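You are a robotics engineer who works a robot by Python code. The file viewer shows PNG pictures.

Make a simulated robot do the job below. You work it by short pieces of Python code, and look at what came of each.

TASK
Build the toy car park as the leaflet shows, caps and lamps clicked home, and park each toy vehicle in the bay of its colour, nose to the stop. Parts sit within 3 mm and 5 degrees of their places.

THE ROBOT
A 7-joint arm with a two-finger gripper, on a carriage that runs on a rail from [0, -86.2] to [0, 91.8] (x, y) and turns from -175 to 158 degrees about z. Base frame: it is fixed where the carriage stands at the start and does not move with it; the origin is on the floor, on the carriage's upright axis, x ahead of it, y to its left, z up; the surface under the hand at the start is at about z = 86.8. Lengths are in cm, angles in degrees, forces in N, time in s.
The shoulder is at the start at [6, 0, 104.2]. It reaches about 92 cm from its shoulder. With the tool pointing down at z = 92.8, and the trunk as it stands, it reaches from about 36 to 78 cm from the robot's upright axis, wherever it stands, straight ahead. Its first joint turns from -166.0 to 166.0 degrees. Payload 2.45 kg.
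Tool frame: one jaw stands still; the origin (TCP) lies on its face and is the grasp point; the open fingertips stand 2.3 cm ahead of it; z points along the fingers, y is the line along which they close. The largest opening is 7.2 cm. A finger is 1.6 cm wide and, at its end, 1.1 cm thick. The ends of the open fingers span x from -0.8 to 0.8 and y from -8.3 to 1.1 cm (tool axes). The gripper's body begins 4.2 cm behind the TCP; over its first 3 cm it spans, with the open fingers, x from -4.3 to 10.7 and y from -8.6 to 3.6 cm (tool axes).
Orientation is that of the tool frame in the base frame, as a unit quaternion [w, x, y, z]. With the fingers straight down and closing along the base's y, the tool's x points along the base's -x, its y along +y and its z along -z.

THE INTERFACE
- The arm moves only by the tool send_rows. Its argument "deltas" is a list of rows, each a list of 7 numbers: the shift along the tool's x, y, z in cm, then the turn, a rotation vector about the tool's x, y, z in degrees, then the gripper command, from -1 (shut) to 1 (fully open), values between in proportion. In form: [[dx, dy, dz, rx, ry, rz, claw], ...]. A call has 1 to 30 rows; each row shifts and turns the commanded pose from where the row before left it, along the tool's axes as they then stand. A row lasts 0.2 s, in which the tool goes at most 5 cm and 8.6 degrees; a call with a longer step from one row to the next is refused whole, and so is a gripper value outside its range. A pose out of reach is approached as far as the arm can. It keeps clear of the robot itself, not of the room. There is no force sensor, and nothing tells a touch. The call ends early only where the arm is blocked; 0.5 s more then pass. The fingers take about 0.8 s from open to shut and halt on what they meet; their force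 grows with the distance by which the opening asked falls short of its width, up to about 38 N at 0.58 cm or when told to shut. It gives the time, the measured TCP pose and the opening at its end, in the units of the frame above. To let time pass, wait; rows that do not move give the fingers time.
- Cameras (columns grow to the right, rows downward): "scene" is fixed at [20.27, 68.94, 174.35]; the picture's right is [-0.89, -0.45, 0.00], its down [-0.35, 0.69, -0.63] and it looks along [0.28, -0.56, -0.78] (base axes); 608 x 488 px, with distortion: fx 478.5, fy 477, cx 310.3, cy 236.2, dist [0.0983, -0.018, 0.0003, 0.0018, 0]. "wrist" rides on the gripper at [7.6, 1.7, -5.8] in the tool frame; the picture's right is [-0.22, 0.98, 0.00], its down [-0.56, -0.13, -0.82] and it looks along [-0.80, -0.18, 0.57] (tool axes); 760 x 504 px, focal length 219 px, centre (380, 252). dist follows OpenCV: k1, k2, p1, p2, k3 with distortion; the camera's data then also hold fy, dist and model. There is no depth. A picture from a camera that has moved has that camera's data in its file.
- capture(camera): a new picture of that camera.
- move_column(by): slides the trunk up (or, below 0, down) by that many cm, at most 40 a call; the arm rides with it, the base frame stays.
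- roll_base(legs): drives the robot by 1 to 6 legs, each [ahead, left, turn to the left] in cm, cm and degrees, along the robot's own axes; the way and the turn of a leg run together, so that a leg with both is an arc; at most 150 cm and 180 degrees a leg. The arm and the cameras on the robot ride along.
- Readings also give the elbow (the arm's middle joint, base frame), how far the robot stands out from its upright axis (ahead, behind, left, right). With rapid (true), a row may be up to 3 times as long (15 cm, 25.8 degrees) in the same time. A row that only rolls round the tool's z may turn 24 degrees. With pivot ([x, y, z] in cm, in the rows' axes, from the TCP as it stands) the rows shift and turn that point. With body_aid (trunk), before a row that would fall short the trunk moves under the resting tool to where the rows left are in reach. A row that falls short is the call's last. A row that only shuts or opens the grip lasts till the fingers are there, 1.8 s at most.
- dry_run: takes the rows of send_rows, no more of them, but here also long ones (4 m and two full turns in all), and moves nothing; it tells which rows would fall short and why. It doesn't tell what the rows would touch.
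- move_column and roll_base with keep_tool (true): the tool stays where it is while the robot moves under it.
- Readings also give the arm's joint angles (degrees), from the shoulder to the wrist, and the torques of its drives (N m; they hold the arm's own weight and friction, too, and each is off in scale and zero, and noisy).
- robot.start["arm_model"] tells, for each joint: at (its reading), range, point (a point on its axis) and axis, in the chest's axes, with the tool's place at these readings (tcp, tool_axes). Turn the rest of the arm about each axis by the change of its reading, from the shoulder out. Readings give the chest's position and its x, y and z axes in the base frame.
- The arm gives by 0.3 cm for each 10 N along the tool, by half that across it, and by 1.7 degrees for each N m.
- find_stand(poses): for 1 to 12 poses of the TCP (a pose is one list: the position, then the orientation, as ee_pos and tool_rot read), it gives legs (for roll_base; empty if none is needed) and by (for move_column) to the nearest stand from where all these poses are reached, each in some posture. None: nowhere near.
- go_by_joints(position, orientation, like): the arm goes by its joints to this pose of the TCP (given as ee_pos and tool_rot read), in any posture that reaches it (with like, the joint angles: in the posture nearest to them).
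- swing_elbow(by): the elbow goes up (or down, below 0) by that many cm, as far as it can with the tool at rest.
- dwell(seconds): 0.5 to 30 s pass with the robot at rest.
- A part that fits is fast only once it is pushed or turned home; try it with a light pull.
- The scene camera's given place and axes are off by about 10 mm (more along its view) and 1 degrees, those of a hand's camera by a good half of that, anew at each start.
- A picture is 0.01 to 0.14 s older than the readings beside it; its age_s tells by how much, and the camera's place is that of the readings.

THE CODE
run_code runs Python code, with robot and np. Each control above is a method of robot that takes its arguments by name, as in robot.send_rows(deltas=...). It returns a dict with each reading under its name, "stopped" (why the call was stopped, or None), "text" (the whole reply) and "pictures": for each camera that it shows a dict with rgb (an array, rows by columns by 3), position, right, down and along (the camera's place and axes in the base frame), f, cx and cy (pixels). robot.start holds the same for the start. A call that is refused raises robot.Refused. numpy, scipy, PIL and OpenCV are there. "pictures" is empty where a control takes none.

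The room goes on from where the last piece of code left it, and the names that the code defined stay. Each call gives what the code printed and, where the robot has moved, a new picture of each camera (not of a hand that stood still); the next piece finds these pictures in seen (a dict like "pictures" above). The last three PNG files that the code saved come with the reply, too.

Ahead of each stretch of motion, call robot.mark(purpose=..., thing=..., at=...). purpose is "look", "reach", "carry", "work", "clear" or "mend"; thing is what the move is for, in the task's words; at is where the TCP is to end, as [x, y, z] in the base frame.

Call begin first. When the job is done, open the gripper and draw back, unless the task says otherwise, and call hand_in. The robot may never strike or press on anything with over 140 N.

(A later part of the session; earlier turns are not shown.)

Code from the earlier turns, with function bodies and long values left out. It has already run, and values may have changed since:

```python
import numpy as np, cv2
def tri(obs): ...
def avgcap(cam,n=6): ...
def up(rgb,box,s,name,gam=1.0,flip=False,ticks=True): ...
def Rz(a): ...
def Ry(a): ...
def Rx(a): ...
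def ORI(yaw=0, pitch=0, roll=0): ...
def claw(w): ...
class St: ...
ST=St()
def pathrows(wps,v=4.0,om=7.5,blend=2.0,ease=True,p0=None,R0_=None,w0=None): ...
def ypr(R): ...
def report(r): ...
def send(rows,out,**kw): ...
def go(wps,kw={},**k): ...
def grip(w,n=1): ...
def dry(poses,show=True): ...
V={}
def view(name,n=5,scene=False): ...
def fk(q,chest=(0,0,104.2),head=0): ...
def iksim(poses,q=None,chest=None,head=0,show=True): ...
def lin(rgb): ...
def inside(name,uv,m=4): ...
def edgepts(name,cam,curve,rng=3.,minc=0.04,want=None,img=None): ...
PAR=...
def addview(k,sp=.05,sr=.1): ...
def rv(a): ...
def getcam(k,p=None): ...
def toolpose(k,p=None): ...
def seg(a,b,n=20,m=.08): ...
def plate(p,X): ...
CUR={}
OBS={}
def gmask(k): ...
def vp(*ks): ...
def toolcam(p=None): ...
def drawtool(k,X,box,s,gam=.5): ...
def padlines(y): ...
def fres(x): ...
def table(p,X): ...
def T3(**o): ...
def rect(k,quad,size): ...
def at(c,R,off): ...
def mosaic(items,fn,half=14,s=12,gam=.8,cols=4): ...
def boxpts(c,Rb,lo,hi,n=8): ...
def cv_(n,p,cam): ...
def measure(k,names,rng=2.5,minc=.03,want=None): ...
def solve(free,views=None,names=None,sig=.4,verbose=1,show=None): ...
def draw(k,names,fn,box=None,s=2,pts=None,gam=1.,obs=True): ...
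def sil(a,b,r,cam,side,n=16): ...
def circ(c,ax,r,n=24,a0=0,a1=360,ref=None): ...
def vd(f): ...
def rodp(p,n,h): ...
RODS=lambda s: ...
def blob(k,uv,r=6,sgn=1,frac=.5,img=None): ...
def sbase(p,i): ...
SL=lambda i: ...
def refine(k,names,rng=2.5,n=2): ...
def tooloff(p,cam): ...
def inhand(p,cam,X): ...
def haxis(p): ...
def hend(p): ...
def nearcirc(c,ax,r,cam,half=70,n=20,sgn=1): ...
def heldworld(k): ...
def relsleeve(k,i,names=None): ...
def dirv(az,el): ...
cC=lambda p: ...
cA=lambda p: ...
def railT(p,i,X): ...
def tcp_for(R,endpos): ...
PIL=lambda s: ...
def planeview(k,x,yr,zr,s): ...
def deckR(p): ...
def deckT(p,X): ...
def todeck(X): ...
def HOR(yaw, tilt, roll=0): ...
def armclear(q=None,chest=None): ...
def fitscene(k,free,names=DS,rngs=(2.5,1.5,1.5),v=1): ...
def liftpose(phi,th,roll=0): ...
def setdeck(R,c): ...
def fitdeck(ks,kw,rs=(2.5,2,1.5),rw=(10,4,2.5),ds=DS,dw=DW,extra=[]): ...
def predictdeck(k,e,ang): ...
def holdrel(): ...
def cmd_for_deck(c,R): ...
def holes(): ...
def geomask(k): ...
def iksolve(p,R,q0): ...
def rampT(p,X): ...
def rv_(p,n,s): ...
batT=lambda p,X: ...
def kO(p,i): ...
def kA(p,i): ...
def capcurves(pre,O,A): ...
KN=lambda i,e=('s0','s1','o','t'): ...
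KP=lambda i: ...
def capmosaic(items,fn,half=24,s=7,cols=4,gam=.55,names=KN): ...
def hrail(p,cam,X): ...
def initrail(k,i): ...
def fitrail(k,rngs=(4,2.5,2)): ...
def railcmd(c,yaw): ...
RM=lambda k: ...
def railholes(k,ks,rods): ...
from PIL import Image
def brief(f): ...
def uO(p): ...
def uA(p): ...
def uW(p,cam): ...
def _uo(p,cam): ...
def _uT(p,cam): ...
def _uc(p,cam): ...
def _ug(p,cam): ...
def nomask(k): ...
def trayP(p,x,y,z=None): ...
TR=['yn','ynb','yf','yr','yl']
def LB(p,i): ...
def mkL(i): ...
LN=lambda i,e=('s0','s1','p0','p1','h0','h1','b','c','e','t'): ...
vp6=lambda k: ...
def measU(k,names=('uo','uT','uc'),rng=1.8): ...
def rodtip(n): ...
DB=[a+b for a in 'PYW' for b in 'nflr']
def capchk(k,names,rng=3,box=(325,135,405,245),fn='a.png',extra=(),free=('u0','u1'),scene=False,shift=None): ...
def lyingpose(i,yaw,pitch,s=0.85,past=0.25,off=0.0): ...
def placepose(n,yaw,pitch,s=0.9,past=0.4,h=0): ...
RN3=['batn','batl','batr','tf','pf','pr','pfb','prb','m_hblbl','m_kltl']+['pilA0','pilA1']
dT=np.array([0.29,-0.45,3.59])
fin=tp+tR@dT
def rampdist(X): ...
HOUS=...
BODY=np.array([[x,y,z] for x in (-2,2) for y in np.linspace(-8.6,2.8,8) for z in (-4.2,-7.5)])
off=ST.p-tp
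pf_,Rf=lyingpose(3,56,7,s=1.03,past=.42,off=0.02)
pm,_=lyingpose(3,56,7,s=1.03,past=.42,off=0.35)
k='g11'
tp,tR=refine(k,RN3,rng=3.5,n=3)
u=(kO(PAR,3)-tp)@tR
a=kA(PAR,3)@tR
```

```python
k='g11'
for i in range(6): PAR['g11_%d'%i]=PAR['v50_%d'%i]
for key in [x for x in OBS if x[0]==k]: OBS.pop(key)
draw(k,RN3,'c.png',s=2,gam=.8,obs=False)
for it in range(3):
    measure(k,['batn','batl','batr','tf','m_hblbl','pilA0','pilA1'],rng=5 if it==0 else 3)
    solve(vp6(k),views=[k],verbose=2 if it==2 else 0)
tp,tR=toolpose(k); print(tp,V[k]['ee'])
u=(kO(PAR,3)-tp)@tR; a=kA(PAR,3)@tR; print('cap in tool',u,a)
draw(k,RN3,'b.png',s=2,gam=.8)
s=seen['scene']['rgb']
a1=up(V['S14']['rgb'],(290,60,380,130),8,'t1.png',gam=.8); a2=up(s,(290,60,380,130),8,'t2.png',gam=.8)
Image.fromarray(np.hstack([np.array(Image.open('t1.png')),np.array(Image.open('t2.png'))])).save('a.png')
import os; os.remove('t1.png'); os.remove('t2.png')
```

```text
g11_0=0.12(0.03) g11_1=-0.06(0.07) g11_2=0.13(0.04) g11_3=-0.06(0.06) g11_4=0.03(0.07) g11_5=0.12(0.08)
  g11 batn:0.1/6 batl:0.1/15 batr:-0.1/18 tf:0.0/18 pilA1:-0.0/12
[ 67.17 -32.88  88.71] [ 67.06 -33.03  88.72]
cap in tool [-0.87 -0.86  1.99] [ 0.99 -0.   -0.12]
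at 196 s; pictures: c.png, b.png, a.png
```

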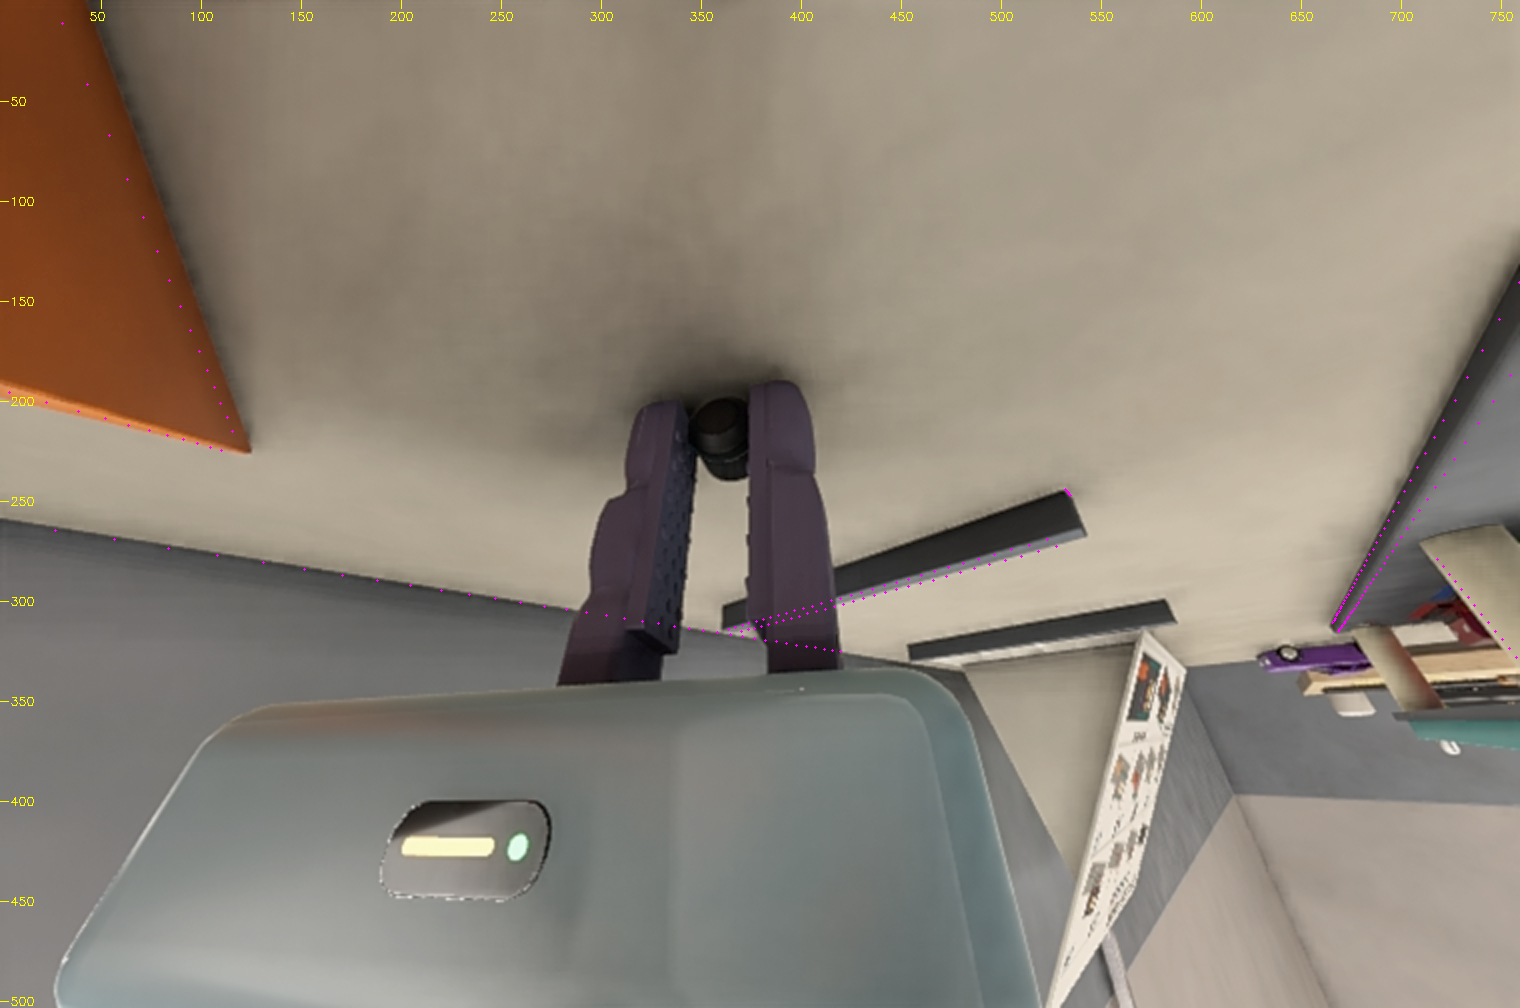

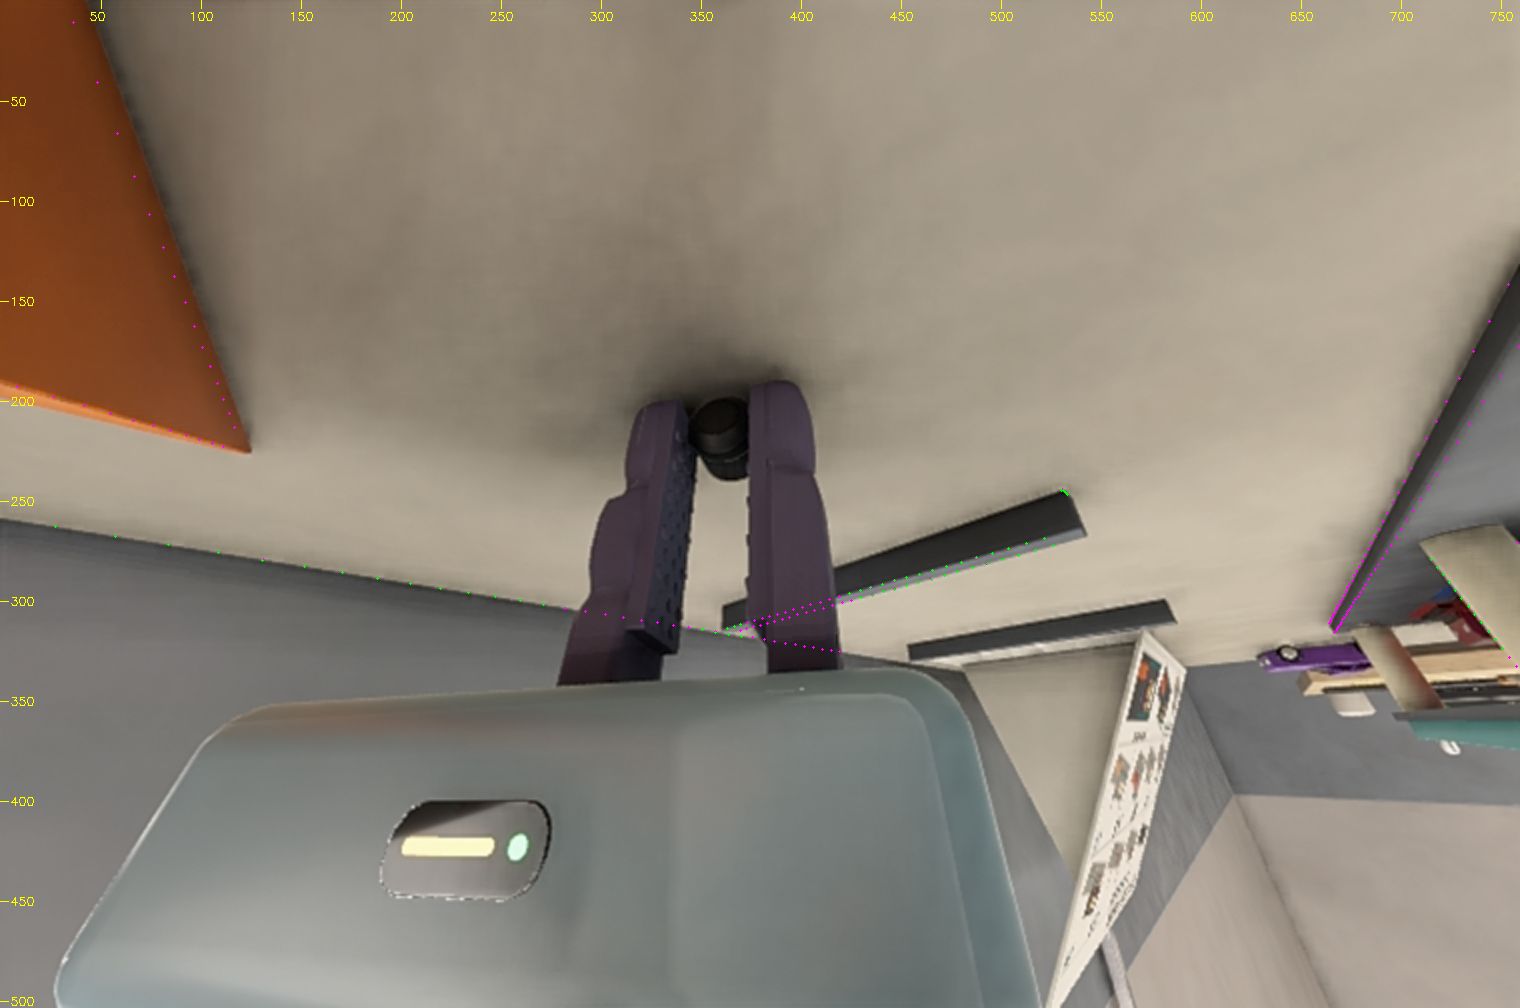

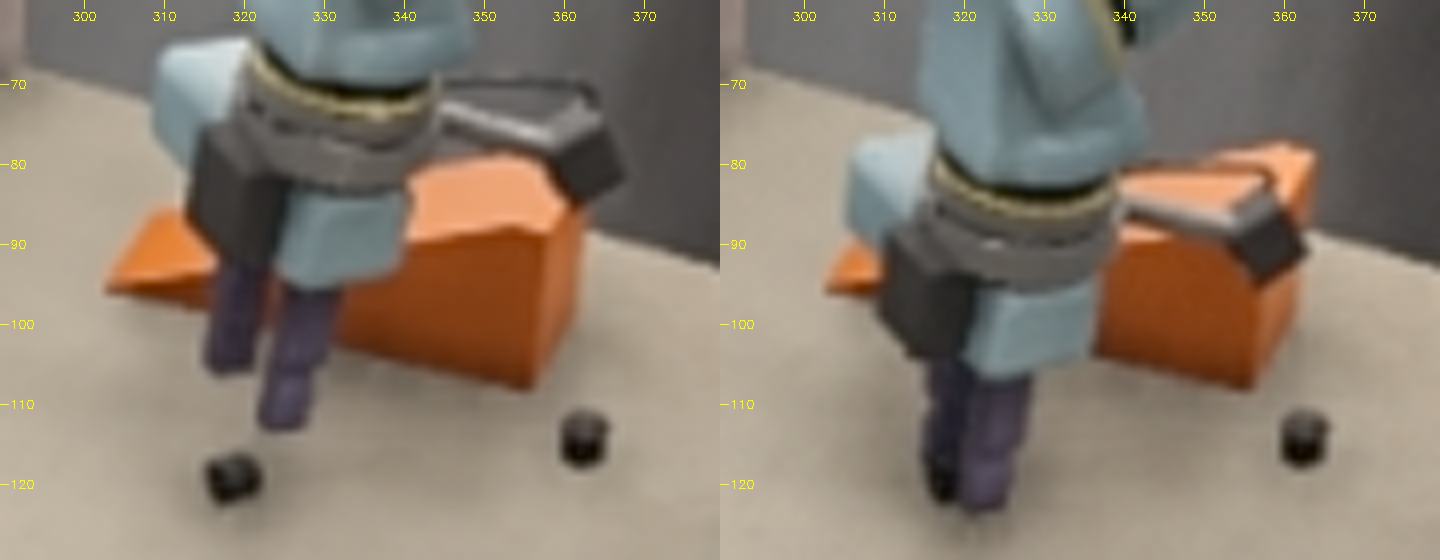

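```python
k='g11'
for it in range(4):
    measure(k,['m_hblbl'],rng=8 if it==0 else 3)
    measure(k,['batn','batl','batr','tf','pilA1','pfb'],rng=3)
    solve(vp6(k),views=[k],verbose=2 if it==3 else 0)
tp,tR=toolpose(k); print(tp,V[k]['ee'])
u=(kO(PAR,3)-tp)@tR; a=kA(PAR,3)@tR; print('cap in tool',u,a)
draw(k,RN3,'b.png',s=2,gam=.8)
print({n:round(PAR[n],3) for n in ['we0','we1','we2','we3','we4','we5','wf','tz']})
```

```text
g11_0=0.09(0.02) g11_1=-0.18(0.01) g11_2=0.19(0.02) g11_3=-0.14(0.05) g11_4=0.11(0.05) g11_5=0.02(0.03)
  g11 batn:0.0/6 batl:-0.0/16 batr:-0.3/18 tf:-0.2/18 pilA1:-0.1/12 m_hblbl:-0.0/15 pfb:0.4/39
[ 67.15 -33.01  88.76] [ 67.06 -33.03  88.72]
cap in tool [-0.99 -0.8   2.05] [ 0.99 -0.01 -0.12]
{'we0': -0.413, 'we1': 0.064, 'we2': 0.19, 'we3': -0.103, 'we4': -0.101, 'we5': 0.095, 'wf': 0.0, 'tz': 87.91}
at 196 s; pictures: b.png
```

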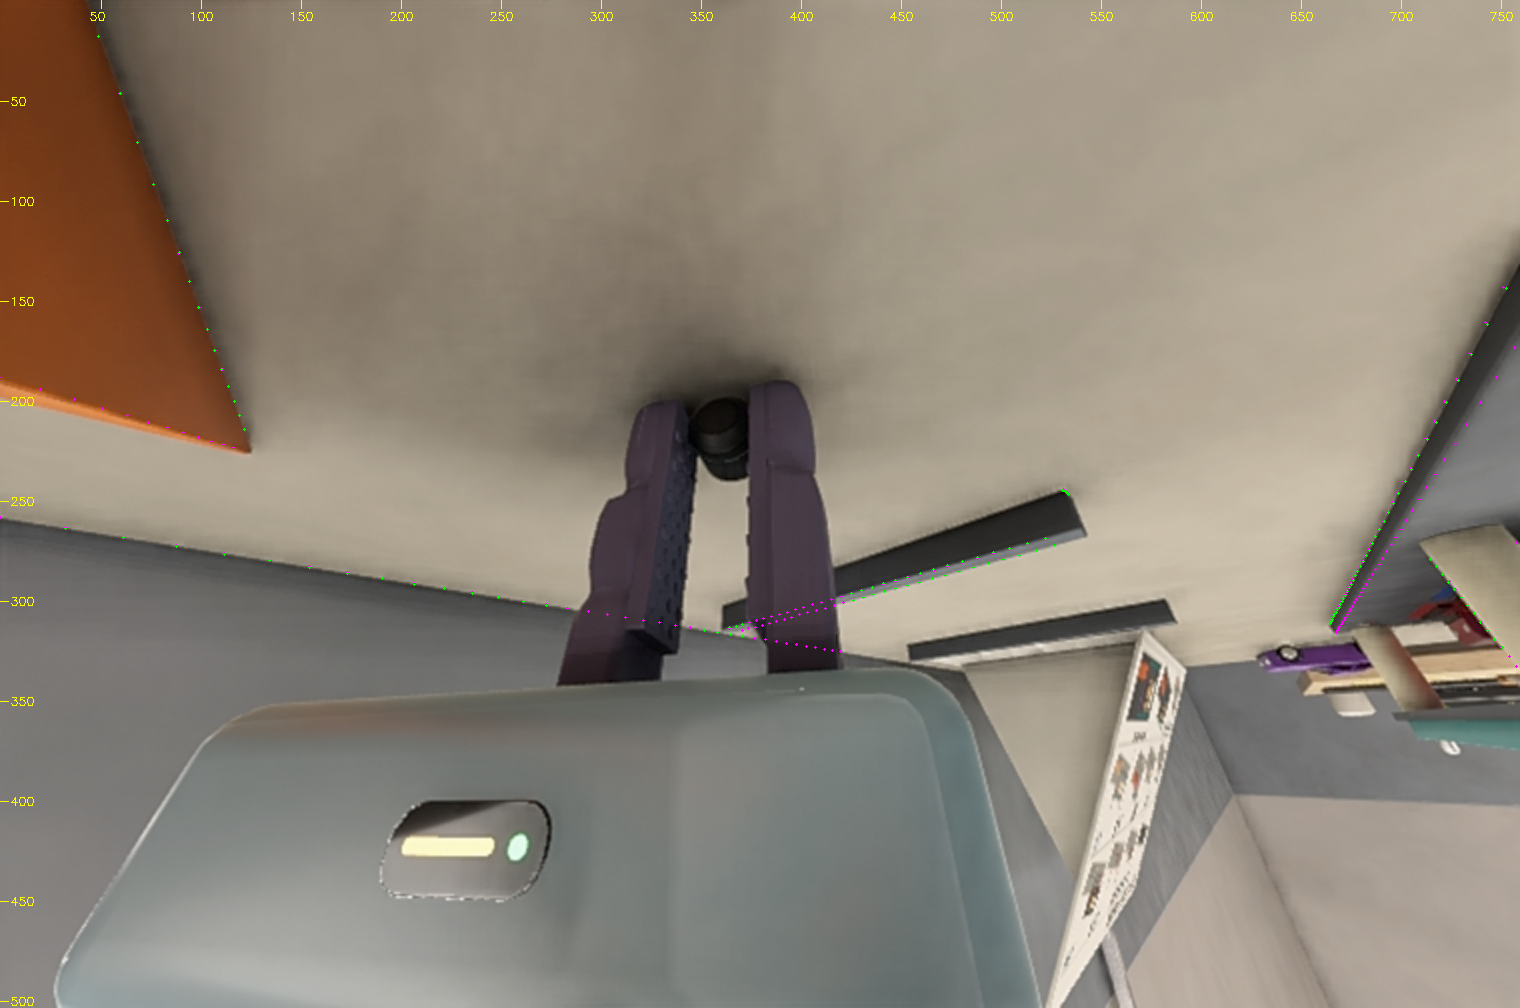

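```python
print(PAR['pz'],PAR['pth'],CUR['tn'](PAR)[0],CUR['m_hblbl'](PAR)[0])
TZ=float(CUR['tn'](PAR)[0][2])
CUR['ynb']=lambda p: seg(trayP(p,p['y_x0'],p['y_y0'],TZ),trayP(p,p['y_x0'],p['y_y1'],TZ),30)
for key in [x for x in OBS if x[1] in('yn','ynb')]: OBS.pop(key)
PAR['y_x0']=34.1
VS=['v45','g10','v13','v12','v46']
for it in range(3):
    for kk in VS: measure(kk,['yn','ynb'],rng=2.5)
    solve(['y_x0'],views=VS,names=['yn','ynb'],verbose=0)
solve(['y_x0','y_x1','y_y0','y_y1','y_z','y_a','L1x','L1y','L2x','L2y','Lsr','Lsh','Lpr','Lhr','Lh1','Lh2']+KP(2)[:3]+vp6('v45')+vp6('g10')+vp6('v46'),views=VS,verbose=1)
solve([],views=VS,names=['yn','ynb'],verbose=2) if False else None
draw('v45',TR,'b.png',box=(100,0,630,340),s=2.5,gam=.8)
k='g11'
def _uo(p,cam):
    O,A=uW(p,cam); return nearcirc(O,A,p['kr'],cam,45,12)
PAR.update(u0=-0.99,u1=-0.8,u2=2.05,ua=83.0,ub=0.0)
draw(k,['uo','uT','uc'],'a.png',box=(325,175,395,245),s=12,gam=.55,obs=False)
```

```text
86.80661131005584 0.7581454865562415 [ 31.17 -51.58  86.05] [ 62.06 -43.2   86.05]
y_x0=34.08(0.00) y_x1=50.94(0.02) y_y0=-50.54(0.02) y_y1=-30.05(0.01) y_z=87.00(0.01) y_a=0.08(0.04) L1x=48.51(0.01) L1y=-32.44(0.01) L2x=48.52(0.01) L2y=-37.67(0.01) Lsr=0.73(0.00) Lsh=1.41(0.01) Lpr=0.38(0.00) Lhr=0.80(0.00) Lh1=6.31(0.01) Lh2=6.76(0.01) k2x=39.22(0.01) k2y=-40.71(0.01) k2z=87.02(0.01) v45_0=0.06(0.01) v45_1=-0.13(0.02) v45_2=0.06(0.01) v45_3=-0.01(0.03) v45_4=0.11(0.03) v45_5=0.07(0.04) g10_0=0.12(0.01) g10_1=-0.13(0.02) g10_2=0.08(0.01) g10_3=-0.01(0.03) g10_4=0.13(0.04) g10_5=0.03(0.05) v46_0=-0.05(0.01) v46_1=-0.01(0.01) v46_2=-0.06(0.02) v46_3=-0.03(0.02) v46_4=0.04(0.05) v46_5=-0.10(0.01)
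at 196 s; pictures: b.png, a.png
```

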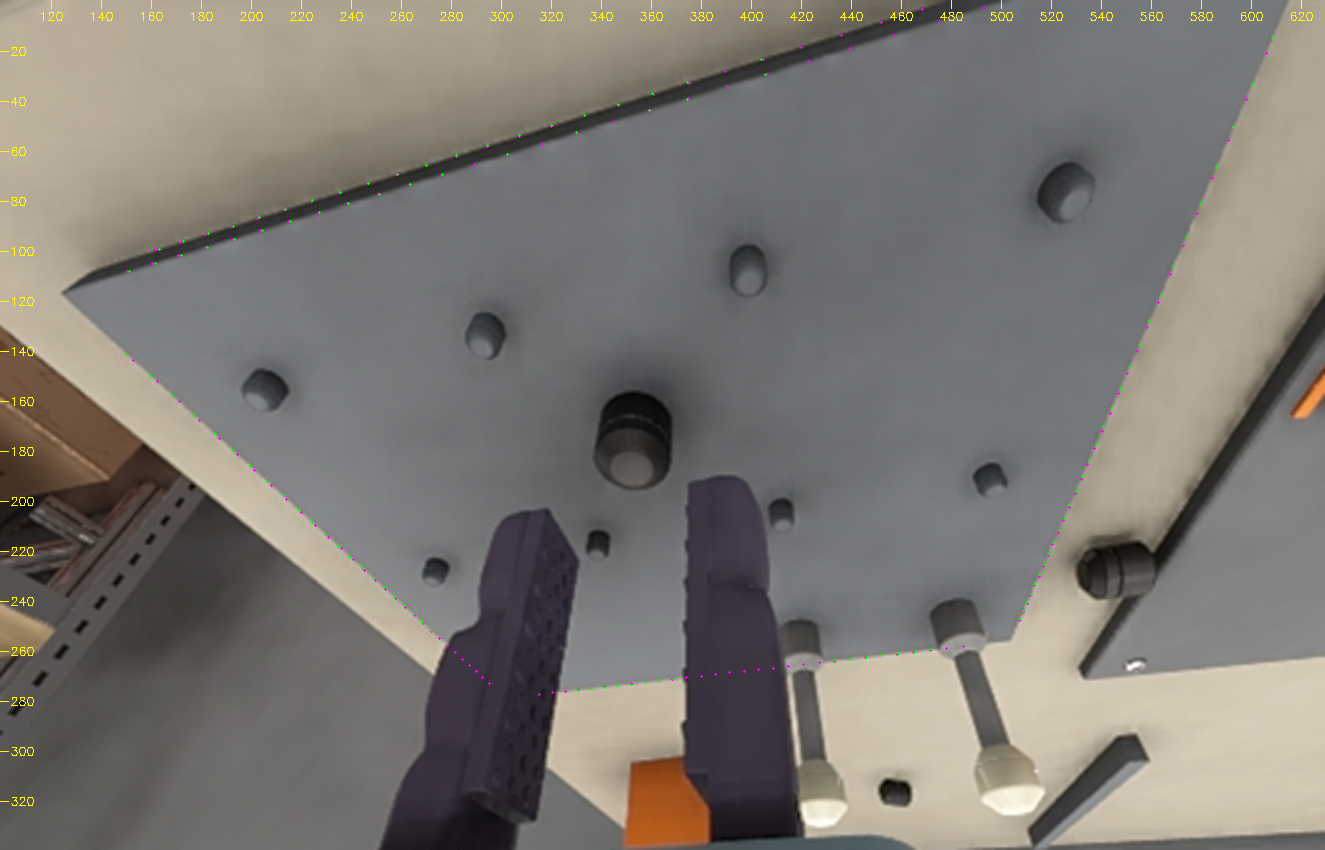

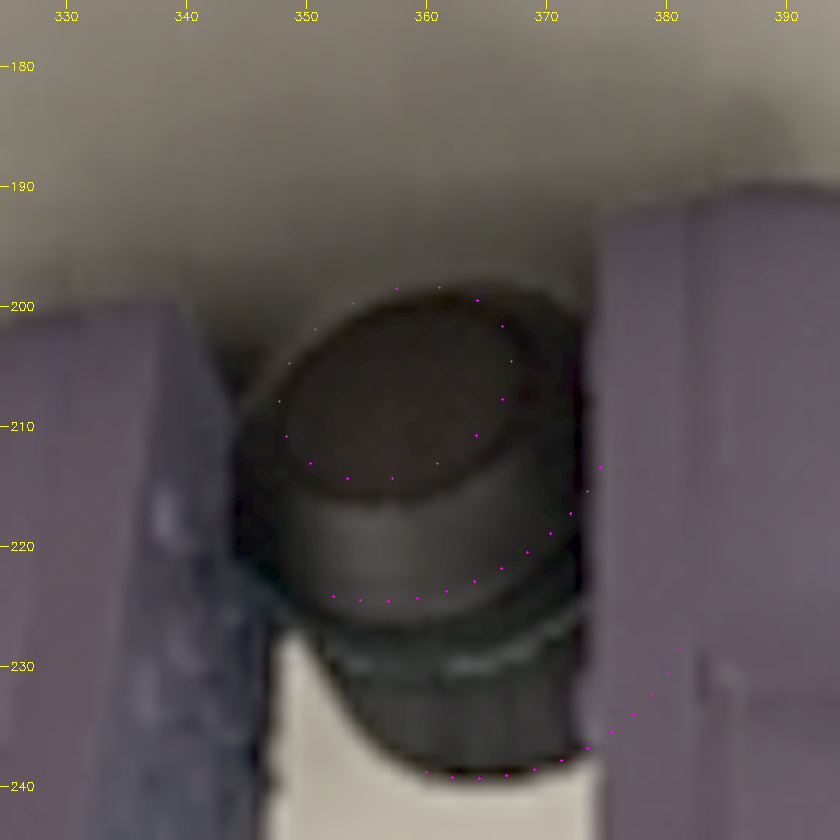

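```python
k='g11'
def _uo2(p,cam):
    O,A=uW(p,cam); return nearcirc(O,A,p['kr'],cam,80,22)
CUR['uo2']=vd(_uo2)
for _ in range(3):
    measU(k,('uo','uT','uc'),rng=2.5); solve(['u0','u1'],views=[k],names=['uo','uT','uc'],verbose=2 if _==2 else 0)
sv=dict(PAR); solve(['u0','u1','ua'],views=[k],names=['uo','uT','uc'],verbose=2)
draw(k,['uo','uT','uc','uo2'],'a.png',box=(325,175,395,245),s=12,gam=.55)
PAR.update(sv)
def capTCP(n,R,h):
    c=rodp(PAR,n,0); c[2]=94.8+h
    return c-R@uO(PAR)
Rp=ORI(-112,-83); print(Rp@uA(PAR))
hov=capTCP('A',Rp,2.5); print(hov)
seq=[(ST.p+[0,0,5],ST.R),((65,-28,100),ORI(25,-5)),((60,-19,103),ORI(-40,-35)),(hov+[1,-3,3],ORI(-100,-72)),(hov,Rp),(capTCP('A',Rp,-.4),Rp)]
iksim(seq); dry(seq)
```

```text
u0=-1.08(0.01) u1=-0.82(0.02)
  g11 uo:0.1/6 uT:-1.0/8 uc:-0.4/6
u0=-1.04(0.02) u1=-0.80(0.02) ua=81.35(0.53)
  g11 uo:-0.1/6 uT:-0.8/8 uc:0.0/6
[0. 0. 1.]
[53.51 -8.29 98.62]
[ 67.32 -33.17  93.74] [56.  7.  0.] q [-19.  50. -29.  81.  18.  62. -94.] elb [ 38. -29. 127.] err 0.0 
[ 65. -28. 100.] [25. -5. -0.] q [-32.  51. -43.  75.   7.  85. -62.] elb [ 36. -22. 128.] err 0.0 
[ 60. -19. 103.] [-40. -35.   0.] q [-34.  55. -48.  69.   8. 130. -21.] elb [ 37. -21. 125.] err 0.0 
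[ 54.51 -11.29 101.62] [-100.  -72.   -0.] q [-53.  57. -62. 114.  71. 132.  -5.] elb [ 30. -12. 125.] err 0.0 
[53.51 -8.29 98.62] [-112.  -83.    0.] q [-58.  62. -57. 122.  93. 136.  -7.] elb [ 28.  -8. 121.] err 0.0 
[53.51 -8.29 95.72] [-112.  -83.    0.] q [-57.  65. -54. 121.  94. 137. -11.] elb [ 29.  -8. 119.] err 0.0 
every row is in reach
at 196 s; pictures: scene, wrist, a.png
```

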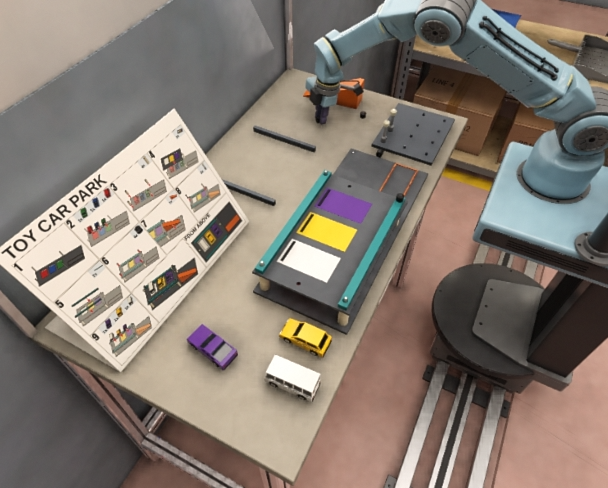

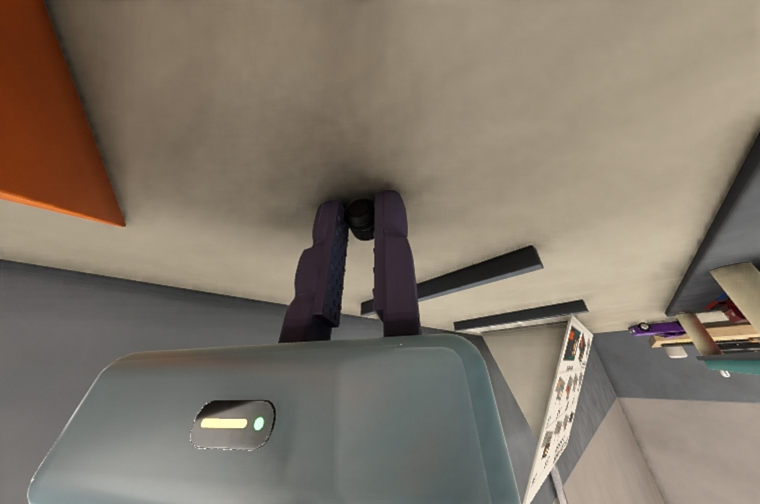

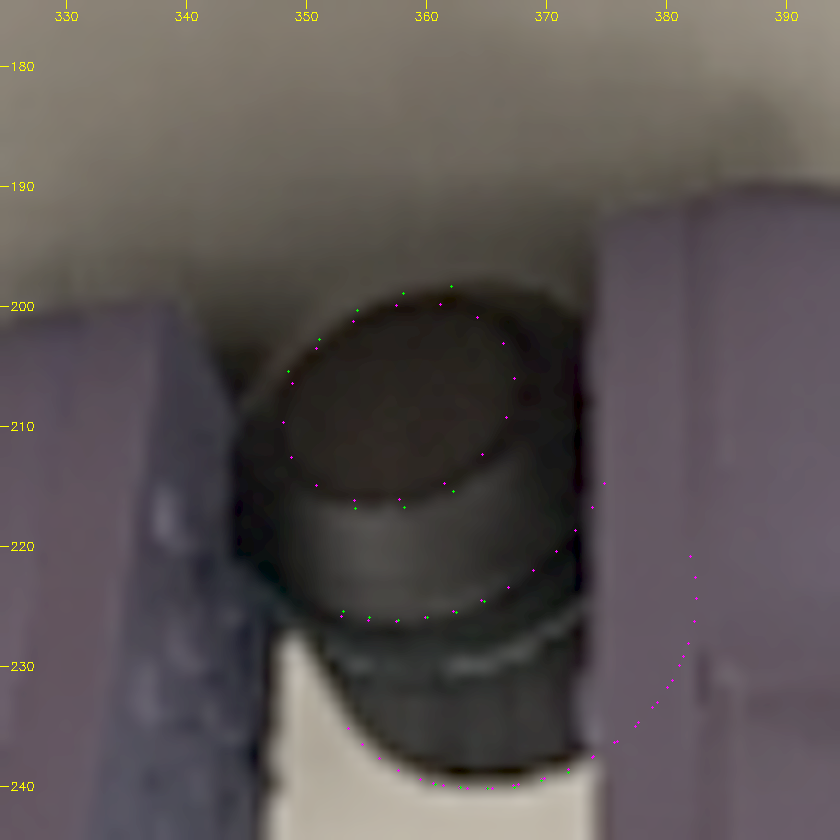

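```python
from scipy.spatial.transform import Rotation as Rot, Slerp
def _box(lo,hi,n):
    g=np.array(np.meshgrid(*[np.linspace(lo[i],hi[i],n[i]) for i in range(3)])).reshape(3,-1).T
    return g
def handparts(w):
    P={}
    P['fing']=np.vstack([_box((-.8,0,-4.2),(.8,1.2,2.3),(2,2,9)),_box((-.8,-w-1.2,-4.2),(.8,-w,2.3),(2,2,9))])
    P['body']=_box((-2,-8.6,-7.5),(2,2.8,-4.2),(3,10,3))
    P['motor']=_box((-4.3,-1.6,-7.5),(-2,1.6,-4.2),(2,3,3))
    P['cam']=HOUS
    a=np.linspace(0,2*np.pi,12,endpoint=False)
    P['flange']=np.array([[3.6*np.cos(t),3.6*np.sin(t),z] for t in a for z in (-7.5,-9.2,-12)])
    rs=np.random.RandomState(0).normal(size=(80,3)); rs/=np.linalg.norm(rs,axis=1)[:,None]
    P['ball']=np.array([0,0,-18.2])+5.8*rs
    return P
def dbox(X,lo,hi): return np.linalg.norm(np.maximum(np.maximum(np.array(lo)-X,X-np.array(hi)),0),axis=1)
def dcyl(X,c,r,z0,z1):
    return np.hypot(np.maximum(np.hypot(X[:,0]-c[0],X[:,1]-c[1])-r,0),np.maximum(np.maximum(z0-X[:,2],X[:,2]-z1),0))
def rampdist(X):
    a=np.radians(PAR['ma']); d=X-np.array([PAR['mx'],PAR['my'],RZ])
    x=d[:,0]*np.cos(a)+d[:,1]*np.sin(a); y=-d[:,0]*np.sin(a)+d[:,1]*np.cos(a); z=d[:,2]
    L=PAR['mL']; h=np.clip((L/2-x)/(L-PAR['mF']),0,1)*PAR['mH']
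    dx=np.maximum(np.abs(x)-L/2,0); dy=np.maximum(np.abs(y)-PAR['mW']/2,0); dz=np.maximum(z-h,0)*.92
    return np.sqrt(dx**2+dy**2+dz**2)
RZ=86.05
OBST={'table':lambda X:dbox(X,(31.1,-53.7,80),(88.6,52,86.05)),'plate':lambda X:dbox(X,(33.66,-26.2,86),(55.16,24.7,86.81)),
 'deck':lambda X:dbox(X,(33.94,-7.93,86.8),(54.94,24.47,93.61)),'railN':lambda X:dbox(X,(34.55,-7.3,93.6),(36.35,23.8,94.8)),'railF':lambda X:dbox(X,(52.55,-7.3,93.6),(54.35,23.8,94.8)),
 'tray':lambda X:dbox(X,(34.08,-50.54,86),(50.94,-30.05,87.0)),'ramp':rampdist,
 'L1':lambda X:dcyl(X,(48.51,-32.44),.8,87,93.8),'L2':lambda X:dcyl(X,(48.52,-37.67),.8,87,93.8),
 'leaflet':lambda X:np.where(X[:,1]>5,np.maximum((66+(X[:,2]-86)*9/13-X[:,0])*0.82,0),99),
 'bat':lambda X:np.minimum(dbox(X,(63.5,-22,86),(82.5,-20.4,87.7)),dbox(X,(63.5,-.1,86),(82.5,1.5,87.7)))}
for n_ in 'ABCD': OBST['cap'+n_]=(lambda c:(lambda X:dcyl(X,c,.8,94.8,96.4)))(rodtip(n_))
def clear(seq,w=None,start=True,skip=(),thr=2.5,n=12,extra=None):
    w=ST.w if w is None else w
    P=handparts(max(w,1.55))
    if extra is not None: P['held']=extra
    ps=([(ST.p,ST.R)] if start else [])+[(np.array(s[0],float),s[1]) for s in seq]
    if len(ps)==1: ps=ps*2
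    best={}
    for j,((a,Ra),(b,Rb)) in enumerate(zip(ps[:-1],ps[1:])):
        sl=Slerp([0,1],Rot.from_matrix([Ra,Rb]))
        for s in np.linspace(0,1,n):
            p=a+(b-a)*s; R=sl(s).as_matrix()
            for pn,X in P.items():
                W=p+X@R.T
                for on,f in OBST.items():
                    if on in skip: continue
                    d=f(W).min()
                    if d<best.get((pn,on),(99,))[0]: best[(pn,on)]=(d,j+s)
    print('; '.join('%s-%s %.2f@%.1f'%(a,b,d,s) for (a,b),(d,s) in sorted(best.items(),key=lambda x:x[1][0]) if d<thr))
clear(seq[:-1]+[(capTCP('A',Rp,0),Rp)])
```

```text
fing-capA 0.00@5.5; fing-railF 0.24@6.0; fing-table 0.31@0.0; cam-ramp 1.05@0.0; fing-deck 1.43@6.0; body-deck 1.60@6.0; ball-L1 2.39@6.0
at 196 s; pictures: none, as the robot has not moved
```

```python
PAR.update(u0=-1.06,u1=-0.81,u2=2.05,ua=82.3)
Rp=ORI(-115,-82.5); bo=np.array([.2,-.1,.05])
hov=capTCP('A',Rp,2.5)+bo
seq=[(ST.p+[0,0,5],ST.R,None),((65,-28,100),ORI(25,-5),None),((60,-19,103),ORI(-40,-35),None),(hov+[1,-2.5,2.5],ORI(-102,-73),None),(hov,Rp,None)]
robot.mark(purpose='carry',thing='cap',at=list(np.round(hov-[0,0,2.5],2)))
r=go(seq)
k='v51'; view(k,scene=True); V['S15']=dict(rgb=V[k]['scene']); addview(k,.15,.15); geomask(k)
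draw(k,DB+['dr','df','drb','dn','lh1','lh2','tipA','pf','pfb','batn','batl','batr','uo','uT'],'a.png',s=2,obs=False,gam=.8)
up(V[k]['scene'],(290,60,500,260),4,'b.png',gam=.8)
```

```text
t 202.6 ee [53.29 -8.4  98.69] err [-0.31 -0.03  0.02] rerr [-0.01  0.3   0.38] w 1.56 stop None
   q [-60.1, 62.6, -58.8, 123.4, 97.5, 133.0, -3.4] tq [0.04, -21.53, -7.5, -2.7, 0.7, 1.09, 0.05] chest [-0.01, -37.58, 104.36]
at 203 s; pictures: scene, wrist, a.png, b.png
```

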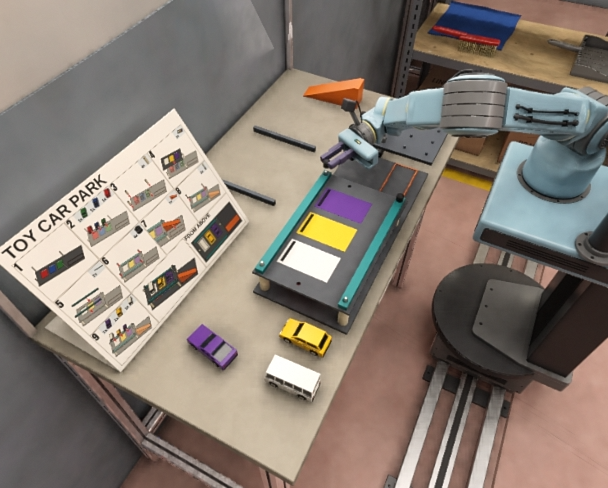

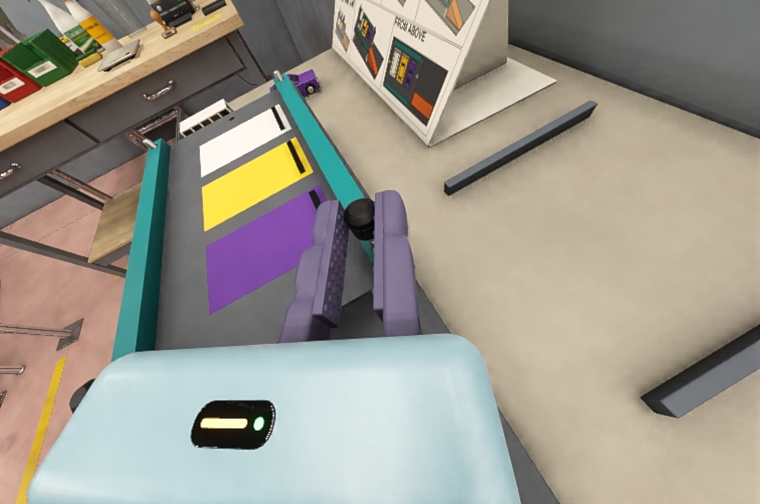

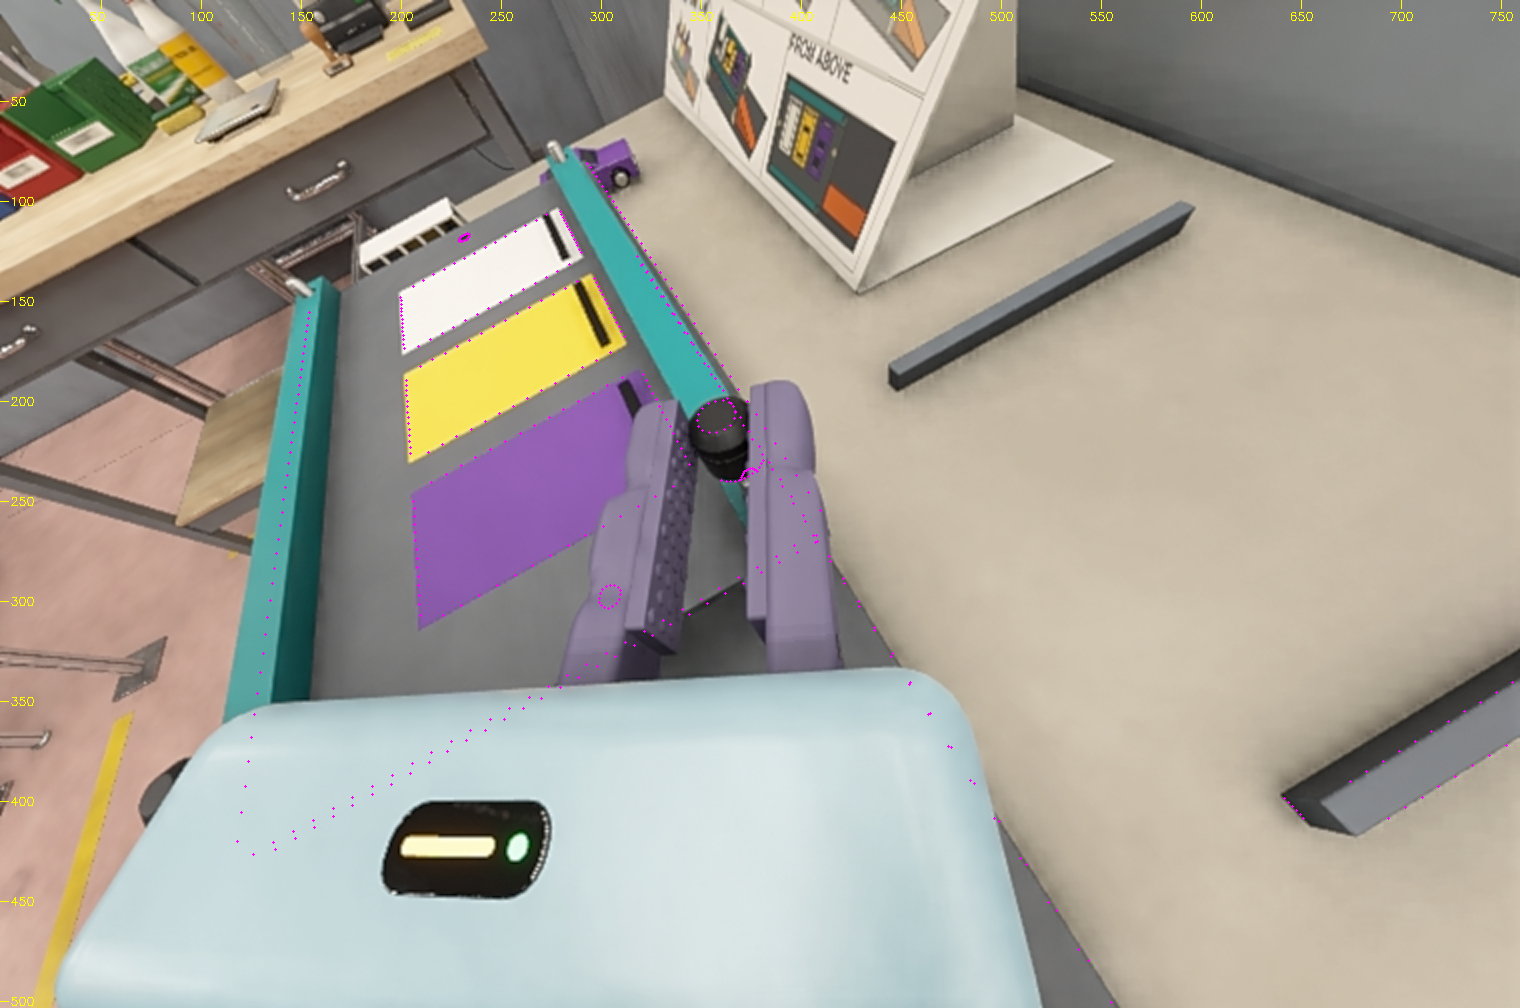

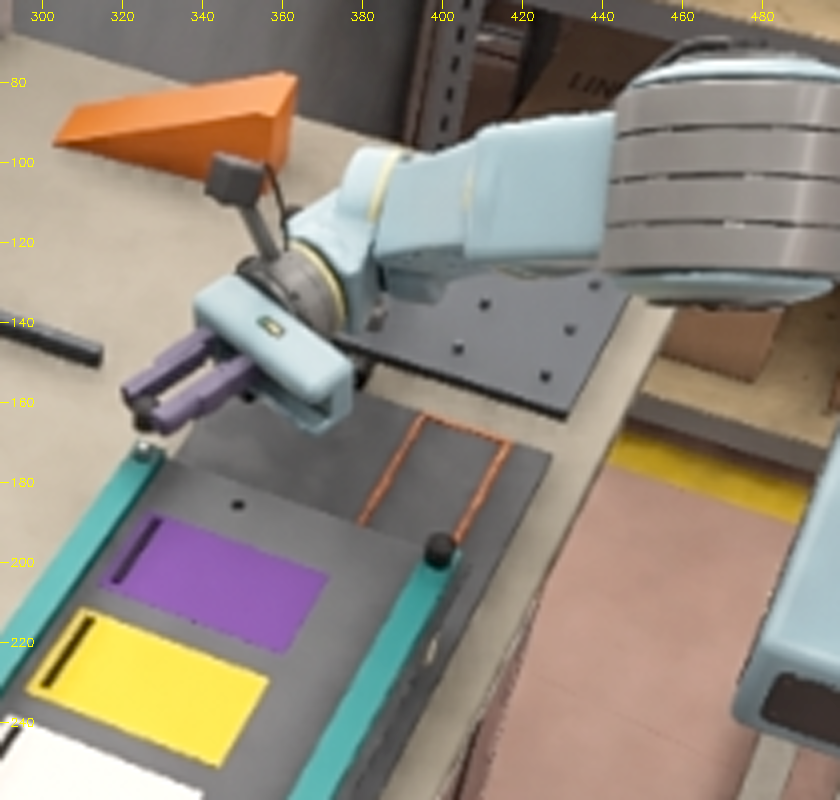

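```python
k='v51'
RN51=DB+['dr','df','lh2','pf','batn','batl','batr','tf']
tp,tR=refine(k,RN51,rng=3,n=3); solve(vp6(k),views=[k],verbose=2)
print('ee',V[k]['ee'])
sv=dict(PAR)
for _ in range(3):
    measU(k,('uo2','uT','uc'),rng=2.0); solve(['u0','u1'],views=[k],names=['uo2','uT','uc'],verbose=2 if _==2 else 0)
O,A=uW(PAR,getcam(k)); print('cap bottom',O,A,'rod',rodtip('A'))
sv=dict(PAR); solve(['u0','u1','ua'],views=[k],names=['uo2','uT','uc'],verbose=2); print(uW(PAR,getcam(k))); PAR.update(sv)
draw(k,['tipA','upA0','upA1','uo2','uT','uc','dr'],'a.png',box=(325,185,405,315),s=9,gam=.6)
draw(k,RN51,'b.png',box=(120,60,500,360),s=4,gam=.8)
```

```text
v51_0=0.07(0.01) v51_1=0.09(0.01) v51_2=0.01(0.01) v51_3=-0.14(0.02) v51_4=0.07(0.02) v51_5=-0.04(0.02)
v51 TCP [53.35 -8.35 98.61] -cmd [-0.24  0.02 -0.06] rot [-0.08  0.41  0.13]
v51_0=0.07(0.01) v51_1=0.09(0.01) v51_2=0.01(0.01) v51_3=-0.14(0.02) v51_4=0.07(0.02) v51_5=-0.04(0.02)
  v51 Pn:0.5/14 Pf:0.1/4 Pl:-0.0/13 Pr:0.0/8 Yn:0.2/14 Yf:-0.4/14 Yl:0.2/14 Yr:-0.2/14 Wn:-0.1/14 Wf:-0.6/14 Wl:0.1/14 Wr:-0.4/14 dr:-0.7/3 df:0.3/24 lh2:0.1/16 pf:-1.7/16 batn:-0.0/6 batl:-0.1/10 batr:0.5/8 tf:-0.1/8
ee [53.29 -8.4  98.69]
u0=-1.03(0.01) u1=-0.79(0.01)
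  v51 uo2:-0.1/10 uT:-0.2/11 uc:-0.0/9
cap bottom [53.42 -6.3  97.31] [ 0.01 -0.    1.  ] rod [53.46 -6.21 95.76]
u0=-1.03(0.02) u1=-0.79(0.01) ua=82.30(0.56)
  v51 uo2:-0.1/10 uT:-0.2/11 uc:-0.0/9
(array([53.42, -6.3 , 97.31]), array([ 0.01, -0.  ,  1.  ]))
at 203 s; pictures: a.png, b.png
```

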